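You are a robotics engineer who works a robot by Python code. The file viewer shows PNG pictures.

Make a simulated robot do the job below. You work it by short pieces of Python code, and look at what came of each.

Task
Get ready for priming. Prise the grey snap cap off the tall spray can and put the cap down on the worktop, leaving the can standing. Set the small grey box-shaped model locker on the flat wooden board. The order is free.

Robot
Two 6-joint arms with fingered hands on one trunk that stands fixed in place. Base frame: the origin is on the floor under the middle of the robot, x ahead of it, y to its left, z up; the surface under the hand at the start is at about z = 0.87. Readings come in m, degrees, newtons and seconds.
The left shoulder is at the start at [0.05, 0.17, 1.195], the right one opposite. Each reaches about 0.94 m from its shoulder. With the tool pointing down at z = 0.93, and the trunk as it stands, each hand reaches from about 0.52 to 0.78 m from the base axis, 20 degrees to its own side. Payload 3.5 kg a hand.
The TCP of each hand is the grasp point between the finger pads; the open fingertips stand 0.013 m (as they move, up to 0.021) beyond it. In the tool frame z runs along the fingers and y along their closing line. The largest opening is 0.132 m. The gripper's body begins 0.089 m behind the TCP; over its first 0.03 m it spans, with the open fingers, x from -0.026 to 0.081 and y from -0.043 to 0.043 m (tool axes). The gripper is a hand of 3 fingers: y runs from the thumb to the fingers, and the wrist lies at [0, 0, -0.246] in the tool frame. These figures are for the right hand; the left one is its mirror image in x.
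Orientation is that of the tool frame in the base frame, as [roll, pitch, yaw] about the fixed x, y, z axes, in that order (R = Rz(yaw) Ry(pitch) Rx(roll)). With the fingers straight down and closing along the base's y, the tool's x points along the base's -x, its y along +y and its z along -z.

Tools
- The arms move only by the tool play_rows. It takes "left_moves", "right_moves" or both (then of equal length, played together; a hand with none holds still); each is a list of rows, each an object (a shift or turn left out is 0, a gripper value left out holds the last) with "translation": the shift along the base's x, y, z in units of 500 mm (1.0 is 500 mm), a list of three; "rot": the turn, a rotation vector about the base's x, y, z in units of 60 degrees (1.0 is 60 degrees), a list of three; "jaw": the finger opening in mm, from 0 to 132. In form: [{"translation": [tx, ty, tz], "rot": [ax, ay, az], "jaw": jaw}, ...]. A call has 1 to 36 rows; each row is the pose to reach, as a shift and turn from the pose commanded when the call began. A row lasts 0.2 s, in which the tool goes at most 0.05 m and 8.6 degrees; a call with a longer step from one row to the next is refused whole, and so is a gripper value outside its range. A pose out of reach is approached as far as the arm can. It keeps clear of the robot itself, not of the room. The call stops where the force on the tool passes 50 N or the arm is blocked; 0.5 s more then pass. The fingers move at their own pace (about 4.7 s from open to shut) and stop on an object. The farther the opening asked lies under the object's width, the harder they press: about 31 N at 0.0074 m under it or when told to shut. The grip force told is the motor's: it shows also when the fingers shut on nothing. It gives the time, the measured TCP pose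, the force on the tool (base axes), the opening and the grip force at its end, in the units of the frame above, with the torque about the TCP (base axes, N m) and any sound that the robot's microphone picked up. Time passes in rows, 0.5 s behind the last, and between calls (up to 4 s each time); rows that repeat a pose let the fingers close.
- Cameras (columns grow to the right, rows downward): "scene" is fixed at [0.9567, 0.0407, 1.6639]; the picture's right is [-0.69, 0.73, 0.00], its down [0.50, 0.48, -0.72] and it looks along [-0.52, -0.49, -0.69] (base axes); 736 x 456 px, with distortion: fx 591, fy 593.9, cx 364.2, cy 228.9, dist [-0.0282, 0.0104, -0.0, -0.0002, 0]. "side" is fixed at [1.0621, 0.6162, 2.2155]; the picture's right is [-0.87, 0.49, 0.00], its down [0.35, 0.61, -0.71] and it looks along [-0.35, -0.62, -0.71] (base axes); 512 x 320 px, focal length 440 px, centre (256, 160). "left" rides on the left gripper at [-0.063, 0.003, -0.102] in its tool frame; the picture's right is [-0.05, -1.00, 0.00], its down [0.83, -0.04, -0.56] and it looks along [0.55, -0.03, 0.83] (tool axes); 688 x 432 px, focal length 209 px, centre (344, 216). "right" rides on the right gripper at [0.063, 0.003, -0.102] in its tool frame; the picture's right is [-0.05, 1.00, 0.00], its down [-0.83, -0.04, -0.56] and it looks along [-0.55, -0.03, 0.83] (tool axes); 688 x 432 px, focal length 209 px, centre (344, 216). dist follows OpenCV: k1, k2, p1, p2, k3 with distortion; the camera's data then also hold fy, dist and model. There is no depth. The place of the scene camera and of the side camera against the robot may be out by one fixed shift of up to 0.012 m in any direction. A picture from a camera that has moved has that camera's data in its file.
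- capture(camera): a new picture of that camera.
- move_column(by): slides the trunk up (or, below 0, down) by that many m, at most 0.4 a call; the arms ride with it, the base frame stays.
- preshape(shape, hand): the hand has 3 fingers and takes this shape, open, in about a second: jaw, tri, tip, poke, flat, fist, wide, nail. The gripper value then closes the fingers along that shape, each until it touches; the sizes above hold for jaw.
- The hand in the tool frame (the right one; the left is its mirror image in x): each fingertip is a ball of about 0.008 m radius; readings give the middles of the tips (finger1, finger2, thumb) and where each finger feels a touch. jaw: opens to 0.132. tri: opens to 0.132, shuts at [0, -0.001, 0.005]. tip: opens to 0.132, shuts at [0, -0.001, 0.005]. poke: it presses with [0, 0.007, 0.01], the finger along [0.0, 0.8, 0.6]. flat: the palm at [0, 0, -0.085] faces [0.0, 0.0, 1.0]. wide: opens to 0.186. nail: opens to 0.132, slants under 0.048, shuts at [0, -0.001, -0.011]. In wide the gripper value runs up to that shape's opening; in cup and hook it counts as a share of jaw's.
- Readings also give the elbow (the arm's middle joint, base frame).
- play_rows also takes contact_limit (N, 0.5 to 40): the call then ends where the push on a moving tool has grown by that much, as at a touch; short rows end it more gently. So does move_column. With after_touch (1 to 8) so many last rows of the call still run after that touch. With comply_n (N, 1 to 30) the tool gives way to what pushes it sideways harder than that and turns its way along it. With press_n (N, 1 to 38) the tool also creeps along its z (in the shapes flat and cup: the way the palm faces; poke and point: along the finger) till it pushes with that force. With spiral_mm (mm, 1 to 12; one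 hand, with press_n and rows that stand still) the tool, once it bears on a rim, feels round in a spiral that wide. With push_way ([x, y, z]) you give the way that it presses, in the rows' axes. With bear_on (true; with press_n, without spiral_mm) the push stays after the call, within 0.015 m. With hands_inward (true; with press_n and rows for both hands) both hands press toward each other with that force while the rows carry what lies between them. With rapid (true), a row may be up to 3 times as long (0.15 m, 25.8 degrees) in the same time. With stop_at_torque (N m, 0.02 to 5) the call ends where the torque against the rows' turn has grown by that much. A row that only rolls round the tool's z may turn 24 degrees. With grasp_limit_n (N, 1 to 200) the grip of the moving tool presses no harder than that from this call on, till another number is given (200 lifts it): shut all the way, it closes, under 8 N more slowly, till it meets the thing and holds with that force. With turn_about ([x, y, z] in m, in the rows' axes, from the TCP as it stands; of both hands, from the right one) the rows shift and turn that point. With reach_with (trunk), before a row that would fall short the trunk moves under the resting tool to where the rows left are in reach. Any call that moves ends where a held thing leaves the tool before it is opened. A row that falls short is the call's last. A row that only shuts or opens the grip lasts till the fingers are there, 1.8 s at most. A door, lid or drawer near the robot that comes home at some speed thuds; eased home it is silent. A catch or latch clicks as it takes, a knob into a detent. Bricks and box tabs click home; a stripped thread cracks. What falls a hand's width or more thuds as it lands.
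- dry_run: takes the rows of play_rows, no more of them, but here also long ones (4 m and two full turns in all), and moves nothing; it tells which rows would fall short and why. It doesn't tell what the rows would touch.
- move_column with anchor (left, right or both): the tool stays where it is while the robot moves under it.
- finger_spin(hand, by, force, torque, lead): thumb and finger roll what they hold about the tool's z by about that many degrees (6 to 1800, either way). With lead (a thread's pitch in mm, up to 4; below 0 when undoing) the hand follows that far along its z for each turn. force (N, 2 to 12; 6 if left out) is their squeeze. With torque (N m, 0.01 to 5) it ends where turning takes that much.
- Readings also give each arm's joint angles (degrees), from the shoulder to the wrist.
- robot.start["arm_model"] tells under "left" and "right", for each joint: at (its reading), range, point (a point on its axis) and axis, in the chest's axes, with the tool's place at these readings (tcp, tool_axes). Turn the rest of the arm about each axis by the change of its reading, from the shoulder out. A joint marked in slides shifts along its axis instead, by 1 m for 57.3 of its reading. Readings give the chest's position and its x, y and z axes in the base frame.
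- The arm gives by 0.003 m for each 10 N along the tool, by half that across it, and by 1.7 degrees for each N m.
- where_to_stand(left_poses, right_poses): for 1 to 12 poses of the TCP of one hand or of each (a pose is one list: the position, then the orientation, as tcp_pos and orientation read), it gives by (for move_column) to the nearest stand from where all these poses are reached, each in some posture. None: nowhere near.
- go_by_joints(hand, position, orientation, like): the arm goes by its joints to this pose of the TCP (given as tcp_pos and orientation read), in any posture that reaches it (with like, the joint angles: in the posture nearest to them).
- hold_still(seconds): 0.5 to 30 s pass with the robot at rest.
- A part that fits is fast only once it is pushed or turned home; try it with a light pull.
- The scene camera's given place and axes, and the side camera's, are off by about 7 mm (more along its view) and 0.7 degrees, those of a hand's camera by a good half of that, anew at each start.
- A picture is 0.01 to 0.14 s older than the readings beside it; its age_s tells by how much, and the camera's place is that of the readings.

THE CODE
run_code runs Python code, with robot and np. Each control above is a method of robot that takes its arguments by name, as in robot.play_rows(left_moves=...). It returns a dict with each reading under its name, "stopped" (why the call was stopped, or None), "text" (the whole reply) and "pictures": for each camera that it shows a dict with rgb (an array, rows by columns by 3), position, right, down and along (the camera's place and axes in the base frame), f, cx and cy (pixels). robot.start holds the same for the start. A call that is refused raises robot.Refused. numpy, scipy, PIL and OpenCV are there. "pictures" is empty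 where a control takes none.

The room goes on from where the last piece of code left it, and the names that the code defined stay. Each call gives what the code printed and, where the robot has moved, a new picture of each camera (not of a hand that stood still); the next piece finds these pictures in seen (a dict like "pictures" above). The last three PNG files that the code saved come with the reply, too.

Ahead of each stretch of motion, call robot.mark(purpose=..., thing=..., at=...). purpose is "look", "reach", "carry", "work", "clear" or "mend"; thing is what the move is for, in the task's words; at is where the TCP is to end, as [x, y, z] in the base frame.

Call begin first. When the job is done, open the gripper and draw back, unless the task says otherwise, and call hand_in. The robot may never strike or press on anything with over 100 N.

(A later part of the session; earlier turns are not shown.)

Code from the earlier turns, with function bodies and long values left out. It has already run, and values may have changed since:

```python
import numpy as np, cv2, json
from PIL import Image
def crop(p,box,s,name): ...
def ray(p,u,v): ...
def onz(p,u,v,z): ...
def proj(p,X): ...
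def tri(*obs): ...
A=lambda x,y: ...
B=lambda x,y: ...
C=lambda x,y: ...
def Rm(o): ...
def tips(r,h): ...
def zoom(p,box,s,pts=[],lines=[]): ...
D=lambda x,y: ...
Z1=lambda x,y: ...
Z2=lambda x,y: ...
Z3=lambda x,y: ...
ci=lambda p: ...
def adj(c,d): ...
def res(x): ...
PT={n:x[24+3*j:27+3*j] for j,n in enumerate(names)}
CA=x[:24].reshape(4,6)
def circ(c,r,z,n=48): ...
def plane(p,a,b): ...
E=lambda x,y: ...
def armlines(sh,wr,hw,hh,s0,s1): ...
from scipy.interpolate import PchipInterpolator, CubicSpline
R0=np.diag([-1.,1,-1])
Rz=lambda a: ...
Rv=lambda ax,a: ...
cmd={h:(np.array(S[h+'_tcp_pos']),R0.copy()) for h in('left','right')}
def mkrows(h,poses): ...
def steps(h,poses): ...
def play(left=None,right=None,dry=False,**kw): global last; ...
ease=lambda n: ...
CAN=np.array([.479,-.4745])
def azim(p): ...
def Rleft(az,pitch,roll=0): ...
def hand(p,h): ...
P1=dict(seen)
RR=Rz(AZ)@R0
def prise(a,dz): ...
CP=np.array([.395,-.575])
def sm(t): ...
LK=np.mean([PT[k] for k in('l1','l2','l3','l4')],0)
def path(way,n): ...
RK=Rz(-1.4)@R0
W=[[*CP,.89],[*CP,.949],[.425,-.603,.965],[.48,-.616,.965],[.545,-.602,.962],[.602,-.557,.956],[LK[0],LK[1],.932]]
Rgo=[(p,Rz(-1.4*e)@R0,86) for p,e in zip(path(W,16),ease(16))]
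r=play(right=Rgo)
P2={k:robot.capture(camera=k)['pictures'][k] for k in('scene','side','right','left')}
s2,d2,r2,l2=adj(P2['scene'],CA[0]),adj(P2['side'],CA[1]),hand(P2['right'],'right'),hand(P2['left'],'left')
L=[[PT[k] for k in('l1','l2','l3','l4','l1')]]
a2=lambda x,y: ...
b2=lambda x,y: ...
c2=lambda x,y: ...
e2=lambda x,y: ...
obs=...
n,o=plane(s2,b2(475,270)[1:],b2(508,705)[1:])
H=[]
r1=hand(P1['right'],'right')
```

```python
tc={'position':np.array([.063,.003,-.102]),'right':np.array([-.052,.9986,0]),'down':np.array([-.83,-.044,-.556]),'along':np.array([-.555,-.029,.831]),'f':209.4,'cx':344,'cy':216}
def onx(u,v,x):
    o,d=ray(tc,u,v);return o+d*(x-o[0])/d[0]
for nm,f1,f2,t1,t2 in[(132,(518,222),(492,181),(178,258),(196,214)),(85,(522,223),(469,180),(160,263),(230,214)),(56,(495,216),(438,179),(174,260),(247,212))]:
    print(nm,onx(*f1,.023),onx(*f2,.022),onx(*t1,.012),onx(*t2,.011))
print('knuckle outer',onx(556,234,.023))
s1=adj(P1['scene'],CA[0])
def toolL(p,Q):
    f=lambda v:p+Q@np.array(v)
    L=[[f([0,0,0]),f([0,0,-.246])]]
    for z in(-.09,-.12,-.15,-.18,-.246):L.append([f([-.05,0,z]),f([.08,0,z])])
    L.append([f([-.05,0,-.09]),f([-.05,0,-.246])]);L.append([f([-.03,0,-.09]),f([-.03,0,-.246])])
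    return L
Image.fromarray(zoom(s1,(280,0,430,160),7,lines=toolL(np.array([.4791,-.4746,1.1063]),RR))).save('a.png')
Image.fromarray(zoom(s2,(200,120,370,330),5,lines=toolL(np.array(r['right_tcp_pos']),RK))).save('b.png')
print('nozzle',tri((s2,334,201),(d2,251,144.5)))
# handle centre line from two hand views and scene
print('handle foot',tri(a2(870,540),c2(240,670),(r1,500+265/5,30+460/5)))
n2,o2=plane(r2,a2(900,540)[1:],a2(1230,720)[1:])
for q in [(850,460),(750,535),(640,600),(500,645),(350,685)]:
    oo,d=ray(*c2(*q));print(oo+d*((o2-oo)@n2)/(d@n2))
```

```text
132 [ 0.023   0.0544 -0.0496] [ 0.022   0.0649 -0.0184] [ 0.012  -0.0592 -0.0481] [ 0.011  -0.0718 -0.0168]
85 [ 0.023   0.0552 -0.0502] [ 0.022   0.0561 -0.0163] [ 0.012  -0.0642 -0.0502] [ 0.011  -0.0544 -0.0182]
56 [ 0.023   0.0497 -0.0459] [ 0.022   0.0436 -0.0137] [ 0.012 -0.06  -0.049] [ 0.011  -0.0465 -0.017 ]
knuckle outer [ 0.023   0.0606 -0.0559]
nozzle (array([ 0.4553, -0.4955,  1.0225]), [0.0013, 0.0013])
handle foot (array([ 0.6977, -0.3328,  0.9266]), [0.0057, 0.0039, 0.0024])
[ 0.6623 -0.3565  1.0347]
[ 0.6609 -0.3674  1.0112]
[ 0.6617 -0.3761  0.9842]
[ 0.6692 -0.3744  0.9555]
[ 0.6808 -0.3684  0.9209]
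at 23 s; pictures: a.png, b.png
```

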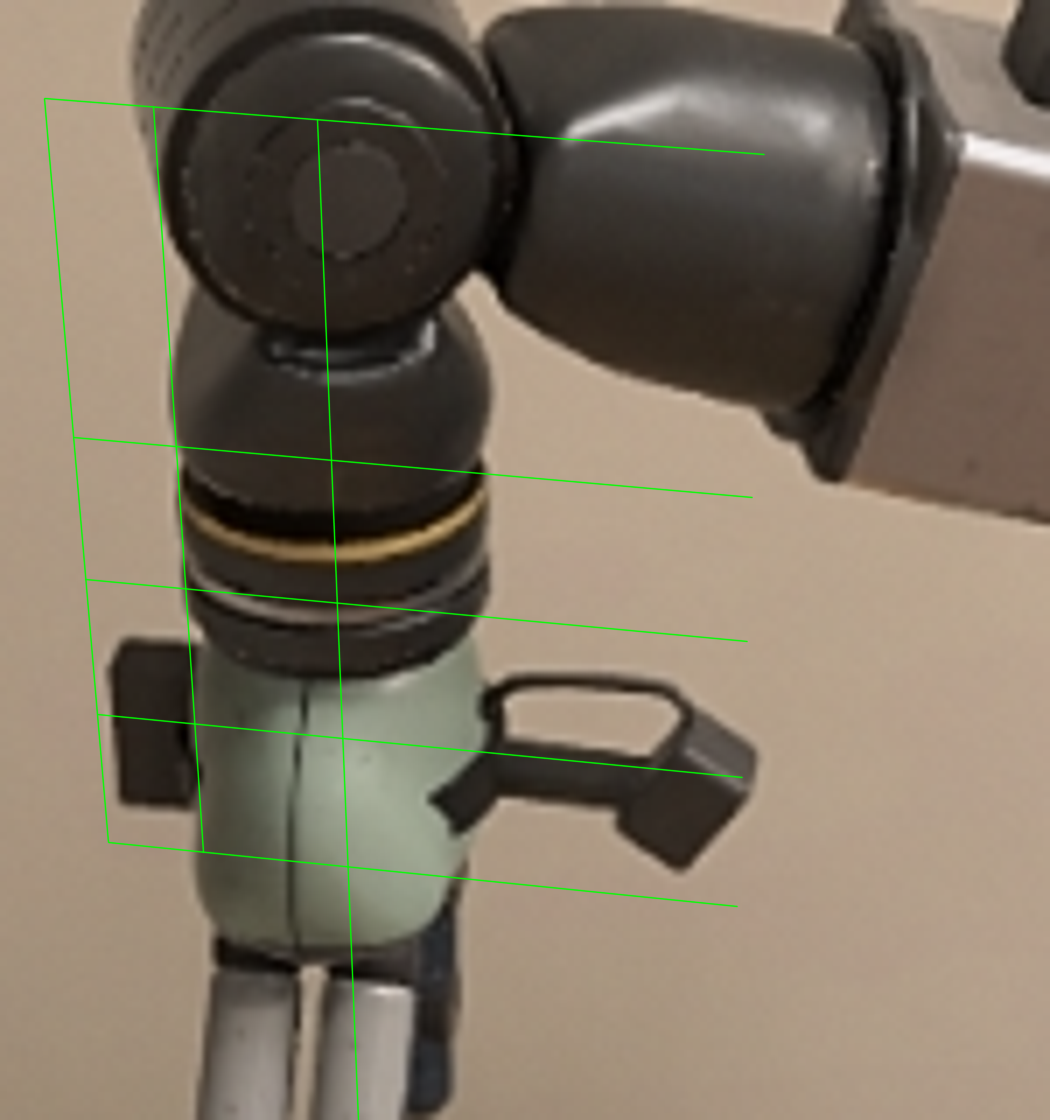

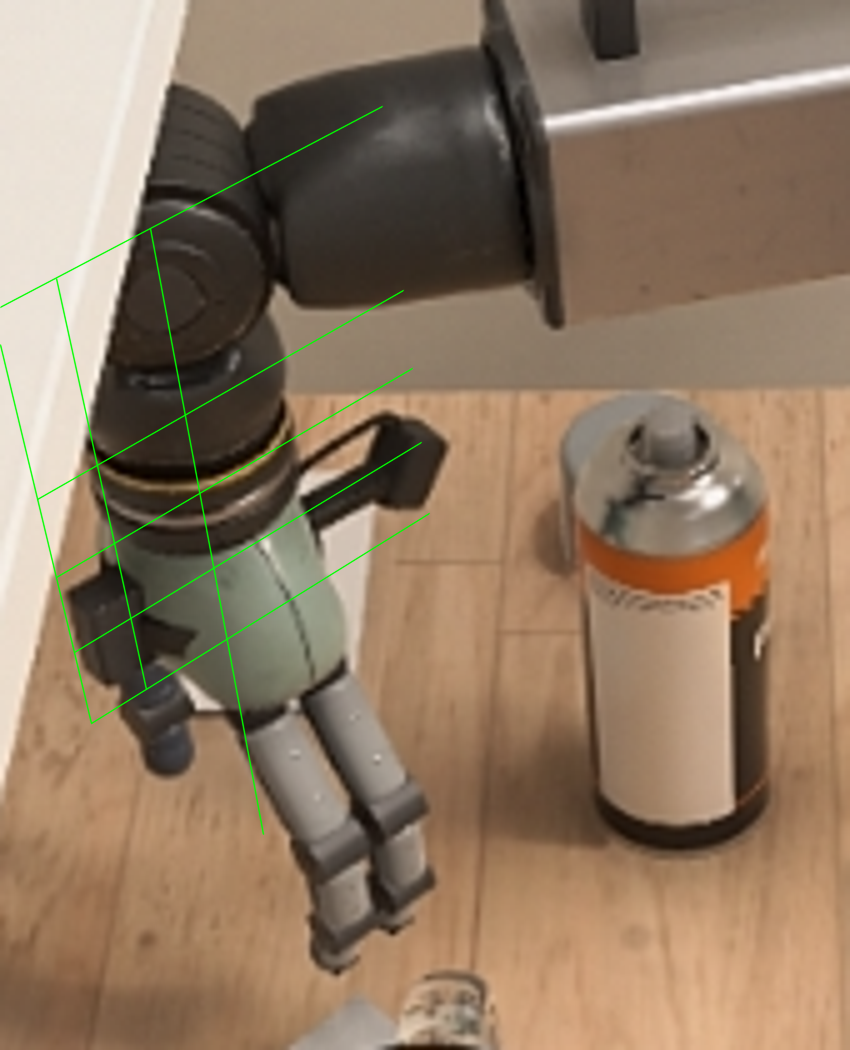

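```python
def seg(a,b,r,n=8): return [np.r_[np.array(a)+(np.array(b)-np.array(a))*t,r] for t in np.linspace(0,1,n)]
def handpts(j):
    w=j/2000;P=[]
    for x in(-.012,.012):
        c=[(x,.031,-.09),(x,.056 if j>70 else .052,-.05),(x,w+.015,-.016)];P+=seg(c[0],c[1],.012)+seg(c[1],c[2],.012)+seg(c[2],(x,w+.009,.005),.009)
    c=[(0,-.032,-.09),(0,-.064,-.05),(0,-w-.016,-.018)];P+=seg(c[0],c[1],.013)+seg(c[1],c[2],.012)+seg(c[2],(0,-w-.01,.004),.009)
    P+=seg((0,-.019,-.105),(0,.019,-.105),.028)+seg((0,0,-.13),(0,0,-.246),.032,14)+[np.array([0,0,-.246,.045])]+seg((-.04,0,-.105),(-.04,0,-.13),.013)+[np.array([.068,.003,-.112,.018])]
    return np.array(P)
HC=[(.70,-.325,1.055),(.684,-.343,1.05),(.671,-.36,1.025),(.668,-.368,.985),(.674,-.364,.958),(.685,-.353,.93),(.698,-.333,.915)]
OB={'handle':np.array(sum([seg(a,b,.012) for a,b in zip(HC,HC[1:])],[])),'jug':np.array(seg((.744,-.287,.88),(.744,-.287,1.05),.063,20)),
'can':np.array(seg((*CAN,.88),(*CAN,1.015),.033,20)+seg((*CAN,1.04),(*CAN,1.052),.012))}
SHR=np.array([.05,-.171,1.195])
def clear(p,Q,j,extra=None):
    P=handpts(j)
    if extra is not None:P=np.vstack([P,extra])
    Wp=np.c_[p+P[:,:3]@Q.T,P[:,3]];wr=p-.246*Q[:,2]
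    Wp=np.vstack([Wp,seg(wr+(SHR-wr)*.08,SHR,.05,30)])
    o={k:round(1000*float((np.linalg.norm(Wp[:,None,:3]-O[None,:,:3],axis=2)-Wp[:,None,3]-O[None,:,3]).min())) for k,O in OB.items()}
    o['table']=round(1000*float((Wp[:,2]-Wp[:,3]).min()-.871));o['reach']=round(float(np.linalg.norm(wr-SHR)),3);return o
LK2=np.array([.676,-.4355]);YW=2.5;ux=Rz(YW)[:,0]
def Rg(ty,tx,yw=YW):return Rz(yw)@Rv([1,0,0],tx)@Rv([0,1,0],-ty)@R0
for off in(0,.012,.02):
  for ty in(0,12,20,26):
    for tx in(0,5):
        print(off,ty,tx,clear(np.r_[LK2,.891]-off*ux,Rg(ty,tx),78))
```

```text
0 0 0 {'handle': -3, 'jug': 34, 'can': 84, 'table': 6, 'reach': 0.682}
0 0 5 {'handle': 1, 'jug': 37, 'can': 77, 'table': 3, 'reach': 0.692}
0 12 0 {'handle': -4, 'jug': 38, 'can': 63, 'table': 4, 'reach': 0.637}
0 12 5 {'handle': -1, 'jug': 39, 'can': 59, 'table': 3, 'reach': 0.647}
0 20 0 {'handle': -2, 'jug': 39, 'can': 51, 'table': 2, 'reach': 0.609}
0 20 5 {'handle': 0, 'jug': 41, 'can': 42, 'table': 3, 'reach': 0.619}
0 26 0 {'handle': 1, 'jug': 41, 'can': 37, 'table': 1, 'reach': 0.59}
0 26 5 {'handle': 2, 'jug': 42, 'can': 27, 'table': 3, 'reach': 0.6}
0.012 0 0 {'handle': -3, 'jug': 41, 'can': 72, 'table': 6, 'reach': 0.671}
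0.012 0 5 {'handle': -1, 'jug': 44, 'can': 70, 'table': 3, 'reach': 0.681}
0.012 12 0 {'handle': 1, 'jug': 45, 'can': 51, 'table': 4, 'reach': 0.626}
0.012 12 5 {'handle': 2, 'jug': 47, 'can': 49, 'table': 3, 'reach': 0.636}
0.012 20 0 {'handle': 5, 'jug': 47, 'can': 40, 'table': 2, 'reach': 0.599}
0.012 20 5 {'handle': 6, 'jug': 48, 'can': 37, 'table': 3, 'reach': 0.609}
0.012 26 0 {'handle': 9, 'jug': 48, 'can': 32, 'table': 1, 'reach': 0.58}
0.012 26 5 {'handle': 10, 'jug': 50, 'can': 23, 'table': 3, 'reach': 0.59}
0.02 0 0 {'handle': 0, 'jug': 47, 'can': 64, 'table': 6, 'reach': 0.664}
0.02 0 5 {'handle': 1, 'jug': 49, 'can': 62, 'table': 3, 'reach': 0.674}
0.02 12 0 {'handle': 6, 'jug': 51, 'can': 44, 'table': 4, 'reach': 0.619}
0.02 12 5 {'handle': 6, 'jug': 52, 'can': 41, 'table': 3, 'reach': 0.63}
0.02 20 0 {'handle': 11, 'jug': 52, 'can': 32, 'table': 2, 'reach': 0.592}
0.02 20 5 {'handle': 11, 'jug': 54, 'can': 30, 'table': 3, 'reach': 0.602}
0.02 26 0 {'handle': 16, 'jug': 54, 'can': 25, 'table': 1, 'reach': 0.573}
0.02 26 5 {'handle': 16, 'jug': 55, 'can': 20, 'table': 3, 'reach': 0.583}
at 23 s; pictures: none, as the robot has not moved
```

```python
def lockclear(p,Q,j):
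    P=handpts(j);X=(p+P[:,:3]@Q.T-np.r_[LK2,.886])@Rz(YW)
    return round(1000*float((np.linalg.norm(np.maximum(np.abs(X)-[.046,.0305,.0155],0),axis=1)-P[:,3]).min()))
def path6(way,n):
    way=np.array(way,float);s=np.r_[0,np.cumsum(np.linalg.norm(np.diff(way,axis=0)*[1,1,1,.002,.002],axis=1))]
    f=PchipInterpolator(s,way);return [(f(e*s[-1])[:3],Rg(f(e*s[-1])[3],0,f(e*s[-1])[4])) for e in ease(n)]
G=np.r_[LK2,.891]-.022*ux;print(G)
WI=[[LK[0],LK[1],.932,0,-1.4],[.618,-.475,.925,3,-4],[.612,-.439,.912,9,-8],[.628,-.4365,.897,16,-3],[*G,22,YW]]
for p,Q in path6(WI,14):print(p,clear(p,Q,80),lockclear(p,Q,80))
QG=Rg(22,0)
box=np.array([[a,b,c] for a in np.linspace(-.044,.044,7) for b in np.linspace(-.029,.029,5) for c in(-.014,.014)])
EX=np.c_[(np.r_[LK2,.886]+box@Rz(YW).T-G)@QG,np.full(len(box),.001)]
BC=np.array([.4744,-.2771]);YB=-45
GB=np.r_[BC,.917]-.022*Rz(YB)[:,0]
WO=[[*G,22,YW],[.648,-.4365,.902,22,1],[.622,-.432,.912,22,-17],[.585,-.41,.922,22,-35],[.545,-.365,.93,22,-45],[.485,-.292,.932,22,YB],[*GB,22,YB]]
print()
for p,Q in path6(WO,22):print(p,clear(p,Q,58,EX))
```

```text
[ 0.654  -0.4365  0.891 ]
[ 0.6232 -0.5174  0.9319] {'handle': 75, 'jug': 130, 'can': 39, 'table': 47, 'reach': 0.67} 16
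[ 0.6226 -0.5119  0.9314] {'handle': 70, 'jug': 126, 'can': 36, 'table': 46, 'reach': 0.666} 16
[ 0.6217 -0.5033  0.9303] {'handle': 62, 'jug': 119, 'can': 31, 'table': 45, 'reach': 0.659} 15
[ 0.6203 -0.4921  0.9285] {'handle': 53, 'jug': 111, 'can': 24, 'table': 43, 'reach': 0.649} 13
[ 0.6186 -0.479   0.9259] {'handle': 43, 'jug': 102, 'can': 19, 'table': 40, 'reach': 0.637} 11
[ 0.6162 -0.4635  0.9223] {'handle': 33, 'jug': 91, 'can': 16, 'table': 36, 'reach': 0.621} 8
[ 0.6132 -0.4466  0.9173] {'handle': 27, 'jug': 81, 'can': 18, 'table': 31, 'reach': 0.601} 5
[ 0.6122 -0.4386  0.911 ] {'handle': 27, 'jug': 77, 'can': 19, 'table': 24, 'reach': 0.586} 7
[ 0.6204 -0.4369  0.9017] {'handle': 27, 'jug': 71, 'can': 19, 'table': 14, 'reach': 0.578} 8
[ 0.6306 -0.4365  0.8959] {'handle': 24, 'jug': 66, 'can': 20, 'table': 8, 'reach': 0.577} 9
[ 0.6396 -0.4365  0.893 ] {'handle': 21, 'jug': 61, 'can': 22, 'table': 4, 'reach': 0.578} 9
[ 0.6472 -0.4365  0.8915] {'handle': 17, 'jug': 57, 'can': 25, 'table': 3, 'reach': 0.58} 9
[ 0.6523 -0.4365  0.891 ] {'handle': 15, 'jug': 54, 'can': 27, 'table': 2, 'reach': 0.583} 10
[ 0.654  -0.4365  0.891 ] {'handle': 14, 'jug': 54, 'can': 28, 'table': 2, 'reach': 0.584} 9

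[ 0.6533 -0.4365  0.8926] {'handle': 16, 'jug': 57, 'can': 27, 'table': 2, 'reach': 0.583}
[ 0.6511 -0.4365  0.8974] {'handle': 16, 'jug': 58, 'can': 26, 'table': 6, 'reach': 0.58}
[ 0.6473 -0.4365  0.9025] {'handle': 16, 'jug': 60, 'can': 24, 'table': 12, 'reach': 0.575}
[ 0.6415 -0.4361  0.9059] {'handle': 18, 'jug': 64, 'can': 23, 'table': 15, 'reach': 0.567}
[ 0.6339 -0.4348  0.9086] {'handle': 18, 'jug': 69, 'can': 26, 'table': 18, 'reach': 0.556}
[ 0.6244 -0.4326  0.9113] {'handle': 20, 'jug': 72, 'can': 35, 'table': 20, 'reach': 0.543}
[ 0.6131 -0.4287  0.9147] {'handle': 23, 'jug': 74, 'can': 39, 'table': 24, 'reach': 0.53}
[ 0.6001 -0.4211  0.9183] {'handle': 28, 'jug': 77, 'can': 28, 'table': 27, 'reach': 0.515}
[ 0.5862 -0.4109  0.9217] {'handle': 36, 'jug': 80, 'can': 14, 'table': 31, 'reach': 0.499}
[ 0.5722 -0.3978  0.9251] {'handle': 46, 'jug': 84, 'can': 9, 'table': 34, 'reach': 0.483}
[ 0.5582 -0.3811  0.9283] {'handle': 54, 'jug': 89, 'can': 18, 'table': 37, 'reach': 0.467}
[ 0.5441 -0.3639  0.9301] {'handle': 58, 'jug': 97, 'can': 33, 'table': 39, 'reach': 0.449}
[ 0.5301 -0.3472  0.9308] {'handle': 66, 'jug': 106, 'can': 50, 'table': 40, 'reach': 0.431}
[ 0.5165 -0.3305  0.9314] {'handle': 79, 'jug': 111, 'can': 66, 'table': 40, 'reach': 0.414}
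[ 0.5038 -0.3149  0.9318] {'handle': 94, 'jug': 117, 'can': 72, 'table': 41, 'reach': 0.398}
[ 0.4924 -0.3009  0.932 ] {'handle': 108, 'jug': 125, 'can': 80, 'table': 41, 'reach': 0.384}
[ 0.4824 -0.289   0.9318] {'handle': 122, 'jug': 132, 'can': 88, 'table': 41, 'reach': 0.373}
[ 0.4741 -0.2792  0.9284] {'handle': 134, 'jug': 140, 'can': 96, 'table': 37, 'reach': 0.364}
[ 0.4675 -0.2715  0.9239] {'handle': 143, 'jug': 146, 'can': 103, 'table': 33, 'reach': 0.357}
[ 0.4627 -0.266   0.9201] {'handle': 151, 'jug': 150, 'can': 108, 'table': 29, 'reach': 0.352}
[ 0.4598 -0.2627  0.9178] {'handle': 155, 'jug': 153, 'can': 111, 'table': 27, 'reach': 0.349}
[ 0.4588 -0.2615  0.917 ] {'handle': 157, 'jug': 154, 'can': 112, 'table': 26, 'reach': 0.348}
at 23 s; pictures: none, as the robot has not moved
```

```python
WI=[[LK[0],LK[1],.932,0,-1.4],[.621,-.475,.928,3,-4],[.616,-.439,.916,9,-7],[.628,-.4365,.899,16,-3]]
Rin=[(p,Q,80) for p,Q in path6(WI,9)]
for p,Q,j in Rin:print(p,clear(p,Q,80),lockclear(p,Q,80))
YB=-92;GB=np.r_[BC+[.004,.003],.917]-.022*Rz(YB)[:,0]
WO=[[*G,22,YW],[.648,-.4365,.902,22,1],[.622,-.431,.912,22,-15],[.592,-.405,.922,22,-29],[.562,-.355,.93,22,-50],[.502,-.278,.932,22,-84],[*GB,22,YB]]
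Rout=[(p,Q,None) for p,Q in path6(WO,22)]
for p,Q,j in Rout:print(p,clear(p,Q,58,EX))
d=play(right=Rin+[(G,QG,80)]+Rout,dry=True)
assert 'every row is in reach' in d['text']
robot.mark(purpose='reach',thing='small grey model locker',at=G.tolist())
r=play(right=Rin)
```

```text
[ 0.6233 -0.5158  0.932 ] {'handle': 73, 'jug': 129, 'can': 38, 'table': 47, 'reach': 0.669} 16
[ 0.623  -0.5059  0.9316] {'handle': 64, 'jug': 121, 'can': 33, 'table': 46, 'reach': 0.662} 16
[ 0.6222 -0.4913  0.9302] {'handle': 51, 'jug': 109, 'can': 26, 'table': 45, 'reach': 0.65} 15
[ 0.6209 -0.4739  0.9278] {'handle': 37, 'jug': 96, 'can': 21, 'table': 42, 'reach': 0.634} 13
[ 0.6181 -0.4527  0.9233] {'handle': 25, 'jug': 82, 'can': 20, 'table': 37, 'reach': 0.612} 9
[ 0.616  -0.4393  0.9167] {'handle': 23, 'jug': 74, 'can': 21, 'table': 30, 'reach': 0.592} 10
[ 0.6198 -0.4372  0.9086] {'handle': 24, 'jug': 71, 'can': 20, 'table': 21, 'reach': 0.582} 9
[ 0.6257 -0.4366  0.9016] {'handle': 24, 'jug': 68, 'can': 20, 'table': 14, 'reach': 0.578} 9
[ 0.628  -0.4365  0.899 ] {'handle': 25, 'jug': 67, 'can': 19, 'table': 11, 'reach': 0.577} 9
[ 0.6533 -0.4365  0.8927] {'handle': 16, 'jug': 57, 'can': 27, 'table': 2, 'reach': 0.583}
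[ 0.651  -0.4365  0.8978] {'handle': 16, 'jug': 58, 'can': 26, 'table': 7, 'reach': 0.579}
[ 0.6468 -0.4365  0.9029] {'handle': 17, 'jug': 60, 'can': 23, 'table': 12, 'reach': 0.574}
[ 0.6401 -0.4358  0.9064] {'handle': 18, 'jug': 65, 'can': 23, 'table': 15, 'reach': 0.565}
[ 0.6311 -0.4338  0.9093] {'handle': 19, 'jug': 70, 'can': 27, 'table': 18, 'reach': 0.552}
[ 0.6204 -0.4304  0.9126] {'handle': 22, 'jug': 73, 'can': 35, 'table': 22, 'reach': 0.538}
[ 0.6082 -0.4221  0.9168] {'handle': 27, 'jug': 75, 'can': 38, 'table': 26, 'reach': 0.522}
[ 0.5955 -0.4091  0.921 ] {'handle': 33, 'jug': 75, 'can': 27, 'table': 30, 'reach': 0.505}
[ 0.5847 -0.3949  0.9243] {'handle': 38, 'jug': 75, 'can': 20, 'table': 33, 'reach': 0.491}
[ 0.5753 -0.3783  0.9274] {'handle': 38, 'jug': 73, 'can': 26, 'table': 36, 'reach': 0.48}
[ 0.5658 -0.3611  0.9296] {'handle': 40, 'jug': 74, 'can': 42, 'table': 39, 'reach': 0.471}
[ 0.555  -0.3449  0.9304] {'handle': 50, 'jug': 78, 'can': 62, 'table': 39, 'reach': 0.464}
[ 0.5437 -0.3295  0.931 ] {'handle': 63, 'jug': 84, 'can': 68, 'table': 40, 'reach': 0.458}
[ 0.5323 -0.3149  0.9315] {'handle': 79, 'jug': 91, 'can': 67, 'table': 40, 'reach': 0.454}
[ 0.5214 -0.3014  0.9318] {'handle': 96, 'jug': 100, 'can': 73, 'table': 41, 'reach': 0.45}
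[ 0.5112 -0.2891  0.932 ] {'handle': 111, 'jug': 109, 'can': 82, 'table': 41, 'reach': 0.447}
[ 0.5022 -0.2782  0.932 ] {'handle': 126, 'jug': 117, 'can': 94, 'table': 41, 'reach': 0.444}
[ 0.4943 -0.269   0.9294] {'handle': 138, 'jug': 125, 'can': 104, 'table': 38, 'reach': 0.441}
[ 0.4878 -0.2617  0.9245] {'handle': 148, 'jug': 132, 'can': 113, 'table': 33, 'reach': 0.439}
[ 0.4831 -0.2564  0.9203] {'handle': 155, 'jug': 137, 'can': 118, 'table': 29, 'reach': 0.437}
[ 0.4802 -0.2532  0.9178] {'handle': 158, 'jug': 140, 'can': 121, 'table': 27, 'reach': 0.436}
[ 0.4792 -0.2521  0.917 ] {'handle': 160, 'jug': 141, 'can': 122, 'table': 26, 'reach': 0.435}
right max step (np.float64(0.027222984828542327), np.float64(8.13771139025571))
every row is in reach
right fingertips at the last pose, as now bent (base frame): [[0.531, -0.244, 0.909], [0.531, -0.266, 0.918], [0.426, -0.251, 0.915]]
right max step (np.float64(0.021845056759004288), np.float64(3.6546680751278378))
time_s: 24.9
left_tcp_pos: [0.6206, -0.0373, 1.0895]
left_orientation: [179.7, 45.0, 159.6]
left_force: [-0.8, -1.2, 1.0]
left_moment: [0.01, 0.0, 0.01]
left_grip_width: 0.0902
left_grip_force: 0.0
left_shape: jaw
left_fingertips: [[-0.013, 0.0536, 0.005], [0.0118, 0.0539, 0.0052], [0.0007, -0.0552, 0.0041]]
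left_joint angles: [-19.9, 99.2, 0.0, 1.1, 0.1, -54.1, 89.6]
left_elbow: [0.3642, 0.0573, 1.2508]
right_tcp_pos: [0.6271, -0.4361, 0.9011]
right_orientation: [179.9, 16.0, 176.6]
right_force: [0.0, 0.4, -0.1]
right_moment: [-0.01, -0.03, 0.05]
right_grip_width: 0.0794
right_grip_force: 0.1
right_shape: jaw
right_fingertips: [[0.0118, 0.0482, 0.0056], [-0.012, 0.0473, 0.006], [0.0, -0.0484, 0.0037]]
right_joint angles: [27.2, 84.4, 0.0, 8.9, 6.9, -69.8, -115.4]
right_elbow: [0.4703, -0.3903, 1.1461]
right joints allow a turn about the tool's z of: [280.0, -50.0]
trunk travel left (down, up): [-0.68, 0.03]
chest position: [0.0002, -0.0011, 1.1947]
chest axes: [[1.0, 0.0, -0.0001], [0.0, 1.0, 0.0005], [0.0001, -0.0005, 1.0]]
at 25 s; pictures: scene, right, side
```

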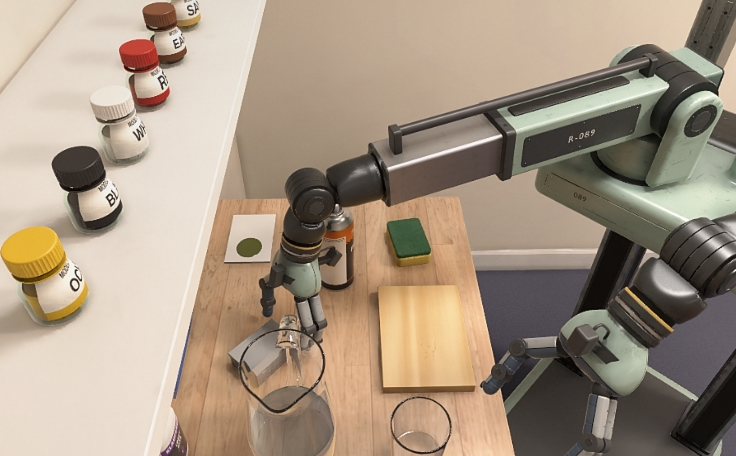

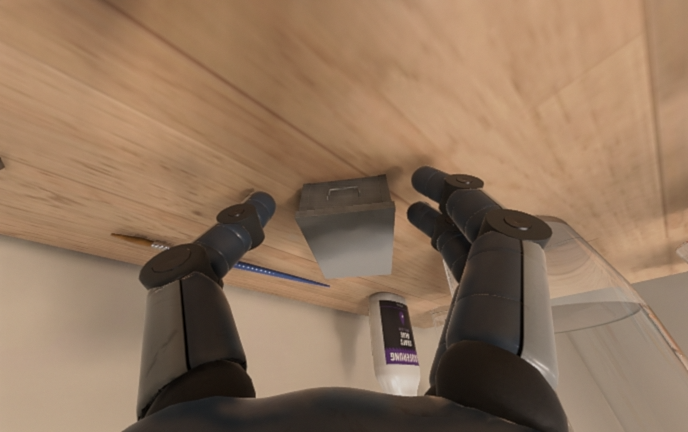

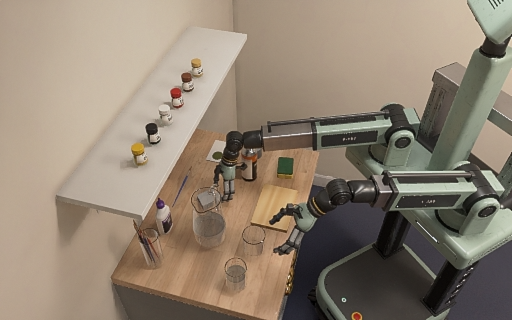

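```python
r3=hand(seen['right'],'right')
print([onz(r3,*q,.901) for q in[(297,216),(394.5,207),(391,274),(324,277)]])
pa=cmd['right'][0]
Rp=[(pa+(G-pa)*s,Rg(16+6*s,0,-3+5.5*s),80) for s in ease(4)]
r=play(right=Rp,contact_limit=4)
if not r['stopped']:
    r=play(right=[(G,QG,0)],grasp_limit_n=12)
```

```text
[array([ 0.6351, -0.4639,  0.901 ]), array([ 0.6342, -0.4063,  0.901 ]), array([ 0.7244, -0.4028,  0.901 ]), array([ 0.7224, -0.4637,  0.901 ])]
right max step (np.float64(0.009624778588200423), np.float64(2.87764105542332))
time_s: 26.7
left_tcp_pos: [0.6207, -0.0373, 1.0895]
left_orientation: [179.7, 45.0, 159.6]
left_force: [0.2, 0.1, 0.7]
left_moment: [-0.01, 0.0, 0.0]
left_grip_width: 0.0902
left_grip_force: 0.0
left_shape: jaw
left_fingertips: [[-0.013, 0.0536, 0.005], [0.0118, 0.0539, 0.0052], [0.0007, -0.0552, 0.0041]]
left_joint angles: [-19.9, 99.2, 0.0, 1.1, 0.1, -54.1, 89.6]
left_elbow: [0.3642, 0.0573, 1.2508]
right_tcp_pos: [0.6537, -0.4344, 0.8924]
right_orientation: [179.9, 22.2, -177.6]
right_force: [0.3, 0.4, 0.1]
right_moment: [0.03, -0.01, 0.03]
right_grip_width: 0.0794
right_grip_force: 0.0
right_shape: jaw
right_fingertips: [[0.0118, 0.0482, 0.0056], [-0.012, 0.0473, 0.006], [0.0, -0.0484, 0.0037]]
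right_joint angles: [27.7, 82.7, 0.0, 9.3, 12.3, -63.9, -123.7]
right_elbow: [0.4737, -0.3926, 1.1349]
right joints allow a turn about the tool's z of: [290.0, -40.0]
trunk travel left (down, up): [-0.68, 0.03]
chest position: [0.0002, -0.0011, 1.1947]
chest axes: [[1.0, 0.0, -0.0001], [0.0, 1.0, 0.0005], [0.0001, -0.0005, 1.0]]
right max step (np.float64(0.0), np.float64(0.0))
time_s: 28.6
left_tcp_pos: [0.6207, -0.0374, 1.0895]
left_orientation: [179.7, 45.0, 159.6]
left_force: [-0.4, 0.5, 0.1]
left_mean force: [0.11, -0.08, 0.15]
left_moment: [-0.02, 0.03, 0.01]
left_grip_width: 0.0902
left_grip_force: 0.1
left_shape: jaw
left_fingertips: [[-0.013, 0.0536, 0.005], [0.0118, 0.0539, 0.0052], [0.0007, -0.0552, 0.0041]]
left_joint angles: [-19.9, 99.2, 0.0, 1.1, 0.1, -54.1, 89.6]
left_elbow: [0.3642, 0.0573, 1.2508]
right_tcp_pos: [0.6539, -0.4348, 0.8922]
right_orientation: [179.9, 22.2, -177.6]
right_force: [0.9, -0.1, -0.2]
right_mean force: [0.05, 0.18, 0.16]
right_moment: [0.01, 0.01, -0.03]
right_grip_width: 0.0512
right_grip_force: 11.6
right_shape: jaw
right_fingertips: [[0.0126, 0.0338, 0.0055], [-0.0123, 0.0341, 0.005], [0.0001, -0.0339, 0.0043]]
right_touch: [[0.012, 0.0281, 0.0044], [-0.0118, 0.0294, 0.0042], [0.0, -0.0282, 0.0028]]
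right_joint angles: [27.7, 82.7, 0.0, 9.3, 12.3, -63.9, -123.7]
right_elbow: [0.4741, -0.3925, 1.1361]
right joints allow a turn about the tool's z of: [290.0, -40.0]
trunk travel left (down, up): [-0.68, 0.03]
chest position: [0.0003, -0.0011, 1.1947]
chest axes: [[1.0, 0.0, -0.0002], [0.0, 1.0, 0.0005], [0.0002, -0.0005, 1.0]]
at 29 s; pictures: scene, right, side
```

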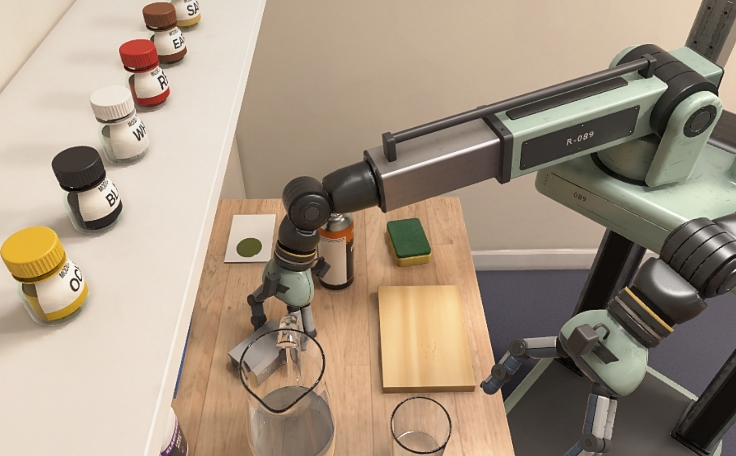

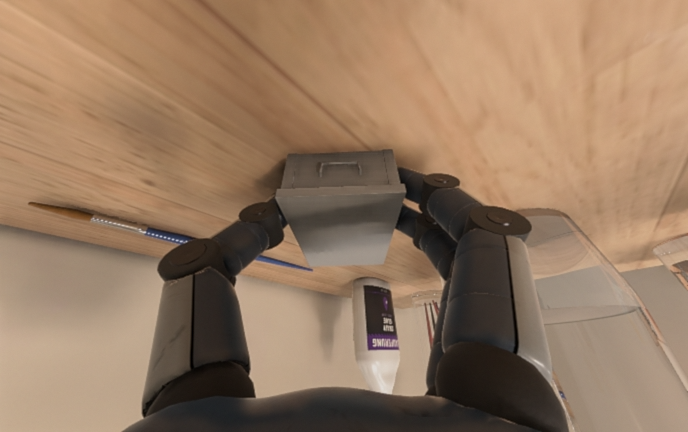

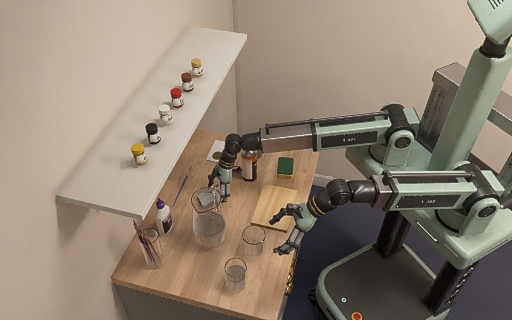

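```python
GB=np.r_[BC+[.002,.001],.914]-.024*Rz(YB)[:,0]
WO[-1]=[*GB,22,YB]
Rout=[(p,Q,None) for p,Q in path6(WO,23)]
robot.mark(purpose='carry',thing='small grey model locker',at=[GB[0],GB[1],.906])
r=play(right=Rout)
```

```text
right max step (np.float64(0.0189961337459601), np.float64(6.905773568532446))
time_s: 33.6
left_tcp_pos: [0.6206, -0.037, 1.0895]
left_orientation: [179.7, 45.0, 159.6]
left_force: [-0.1, -0.5, 0.5]
left_moment: [0.01, -0.01, -0.02]
left_grip_width: 0.0902
left_grip_force: 0.0
left_shape: jaw
left_fingertips: [[-0.013, 0.0536, 0.005], [0.0118, 0.0539, 0.0052], [0.0007, -0.0552, 0.0041]]
left_joint angles: [-19.9, 99.2, 0.0, 1.1, 0.1, -54.1, 89.6]
left_elbow: [0.3642, 0.0573, 1.2508]
right_tcp_pos: [0.4737, -0.2497, 0.9163]
right_orientation: [-180.0, 22.0, 87.8]
right_force: [0.2, 0.2, -1.6]
right_moment: [0.03, 0.01, 0.02]
right_grip_width: 0.0512
right_grip_force: 11.5
right_shape: jaw
right_fingertips: [[0.0126, 0.0338, 0.0055], [-0.0123, 0.0341, 0.005], [0.0001, -0.0339, 0.0043]]
right_touch: [[0.0129, 0.028, 0.005], [-0.0119, 0.0292, 0.0042], [0.0005, -0.0278, 0.0029]]
right_joint angles: [-1.7, 83.5, 0.0, 0.7, -22.1, -85.3, 6.0]
right_elbow: [0.379, -0.162, 1.1564]
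right joints allow a turn about the tool's z of: [160.0, -170.0]
trunk travel left (down, up): [-0.68, 0.03]
chest position: [0.0002, -0.0008, 1.1947]
chest axes: [[1.0, 0.0, -0.0001], [0.0, 1.0, 0.0002], [0.0001, -0.0002, 1.0]]
at 34 s; pictures: scene, right, side
```

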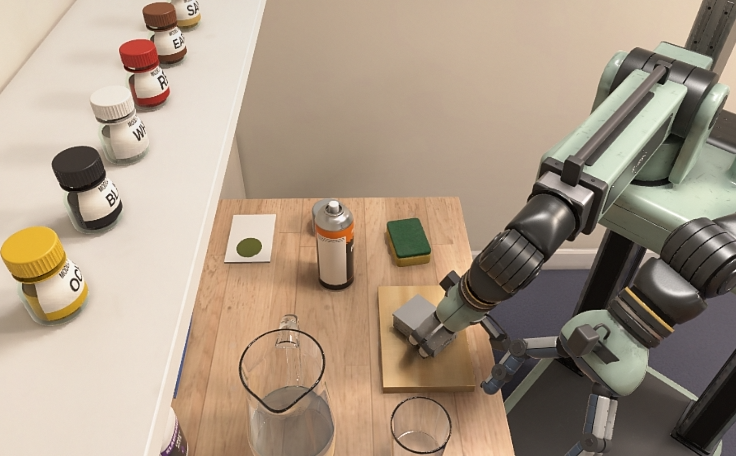

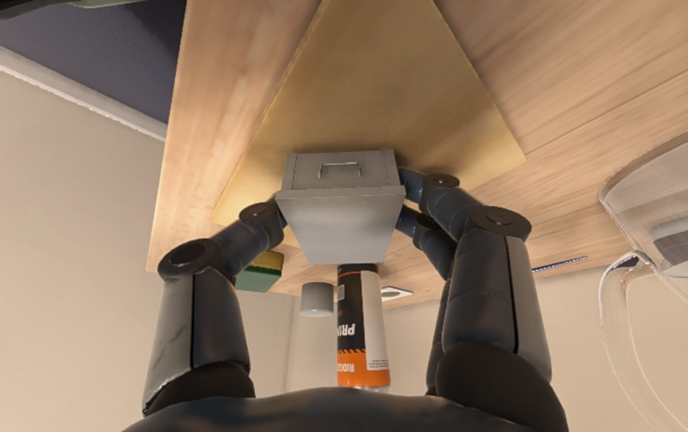

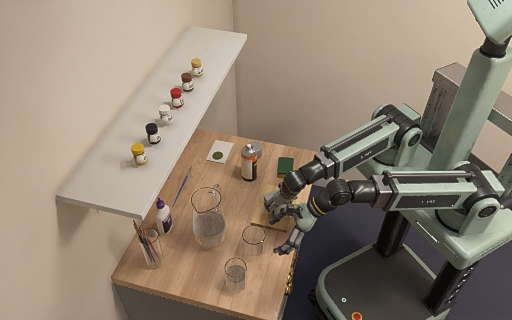

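```python
QB=cmd['right'][1]
r=play(right=[(np.r_[GB[:2],z],QB,None) for z in(.911,.908,.906,.904,.9025)],contact_limit=3)
```

```text
right max step (np.float64(0.0030000000000000027), np.float64(0.0))
time_s: 35.1
left_tcp_pos: [0.6206, -0.037, 1.0894]
left_orientation: [179.7, 45.0, 159.6]
left_force: [0.7, 0.2, 1.0]
left_moment: [-0.02, 0.03, -0.06]
left_grip_width: 0.0902
left_grip_force: 0.1
left_shape: jaw
left_fingertips: [[-0.013, 0.0536, 0.005], [0.0118, 0.0539, 0.0052], [0.0007, -0.0552, 0.0041]]
left_joint angles: [-19.9, 99.2, 0.0, 1.1, 0.1, -54.1, 89.6]
left_elbow: [0.3642, 0.0573, 1.2508]
right_tcp_pos: [0.4755, -0.2506, 0.9089]
right_orientation: [-180.0, 22.1, 87.8]
right_force: [-0.1, 0.9, 0.6]
right_moment: [-0.01, -0.01, 0.01]
right_grip_width: 0.0512
right_grip_force: 11.8
right_shape: jaw
right_fingertips: [[0.0126, 0.0338, 0.0055], [-0.0123, 0.0341, 0.005], [0.0001, -0.0339, 0.0043]]
right_touch: [[0.012, 0.0282, 0.0041], [-0.0113, 0.0272, 0.0039], [0.0005, -0.0285, 0.0032]]
right_joint angles: [-1.7, 82.6, 0.0, 0.8, -22.1, -84.5, 6.4]
right_elbow: [0.3788, -0.1607, 1.1539]
right joints allow a turn about the tool's z of: [160.0, -170.0]
trunk travel left (down, up): [-0.68, 0.03]
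chest position: [-0.0006, 0.0004, 1.1948]
chest axes: [[1.0, 0.0, 0.0], [0.0, 1.0, 0.0002], [0.0, -0.0002, 1.0]]
stopped in row 5 (right hand): the force on the tool changed by as much as was asked; the commanded pose now lies on the row's line, as far along as the tool got
at 35 s; pictures: scene, right, side
```

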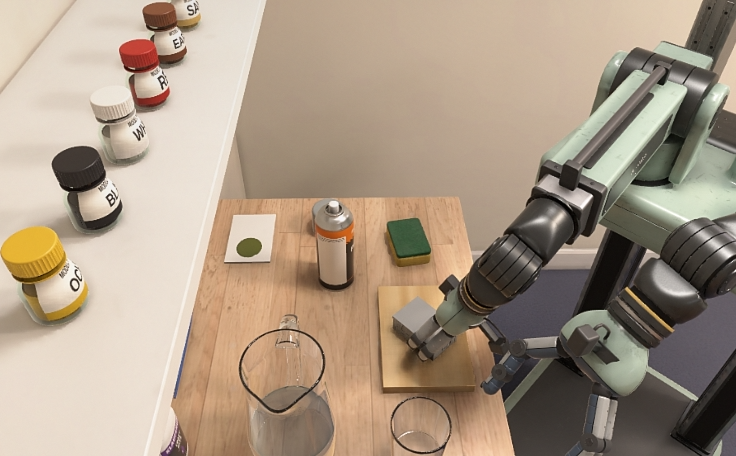

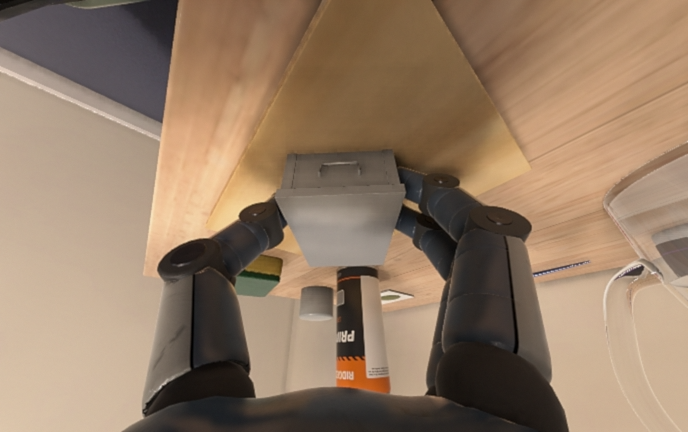

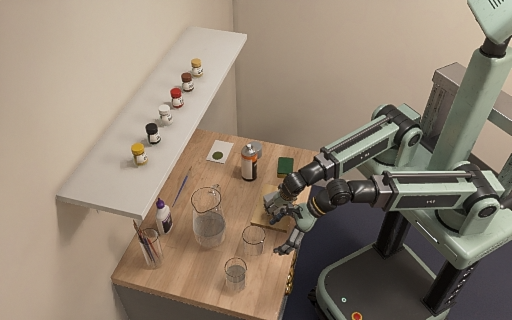

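```python
pa,Qa=cmd['right'];end=pa+[.003,-.02,.15]
robot.mark(purpose='clear',thing='small grey model locker',at=end.tolist())
r=play(right=[(pa,Qa,88)]+[(pa+[.003*s,-.02*s*s,.15*s],Qa,88+30*s) for s in ease(8)])
```

```text
right max step (np.float64(0.029066764148670553), np.float64(0.0))
time_s: 38.4
left_tcp_pos: [0.6205, -0.037, 1.0896]
left_orientation: [179.7, 45.0, 159.6]
left_force: [-0.1, 1.2, -0.3]
left_moment: [0.0, -0.01, 0.0]
left_grip_width: 0.0902
left_grip_force: 0.0
left_shape: jaw
left_fingertips: [[-0.013, 0.0536, 0.005], [0.0118, 0.0539, 0.0052], [0.0007, -0.0552, 0.0041]]
left_joint angles: [-19.9, 99.2, 0.0, 1.1, 0.1, -54.1, 89.6]
left_elbow: [0.3642, 0.0573, 1.2508]
right_tcp_pos: [0.4798, -0.2716, 1.0602]
right_orientation: [180.0, 22.0, 87.7]
right_force: [-0.4, 0.2, -0.1]
right_moment: [0.01, -0.01, 0.02]
right_grip_width: 0.1183
right_grip_force: 0.1
right_shape: jaw
right_fingertips: [[0.0123, 0.0666, 0.0052], [-0.0118, 0.0664, 0.0056], [0.0, -0.0681, 0.0038]]
right_joint angles: [1.1, 102.4, 0.0, 1.4, -22.5, -101.8, -3.7]
right_elbow: [0.3874, -0.1756, 1.2677]
right joints allow a turn about the tool's z of: [170.0, -160.0]
trunk travel left (down, up): [-0.68, 0.03]
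chest position: [-0.0006, 0.0003, 1.1949]
chest axes: [[1.0, 0.0, 0.0], [0.0, 1.0, 0.0002], [0.0, -0.0002, 1.0]]
at 38 s; pictures: scene, right, side
```

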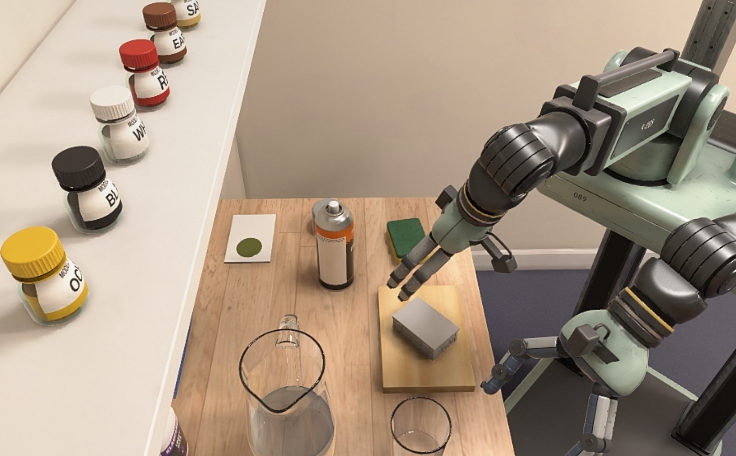

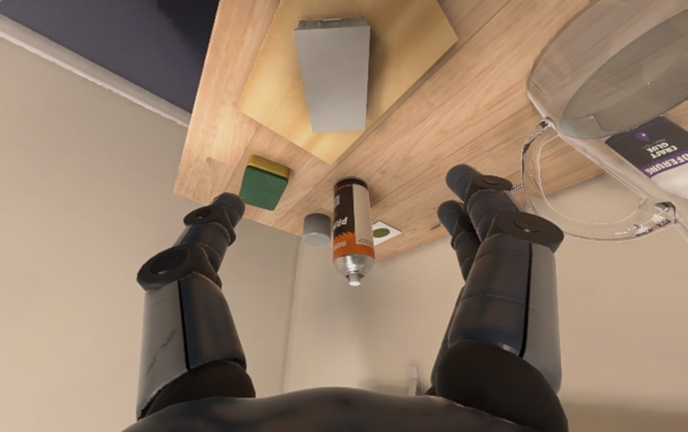

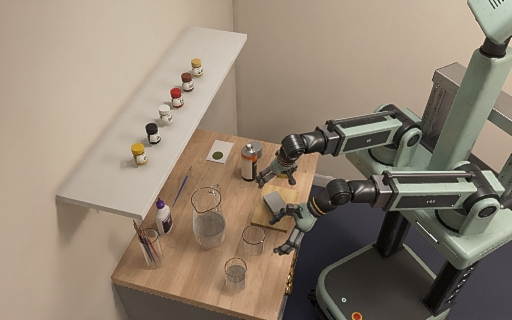

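Request:
hand_in()

```text
Handed in.
```

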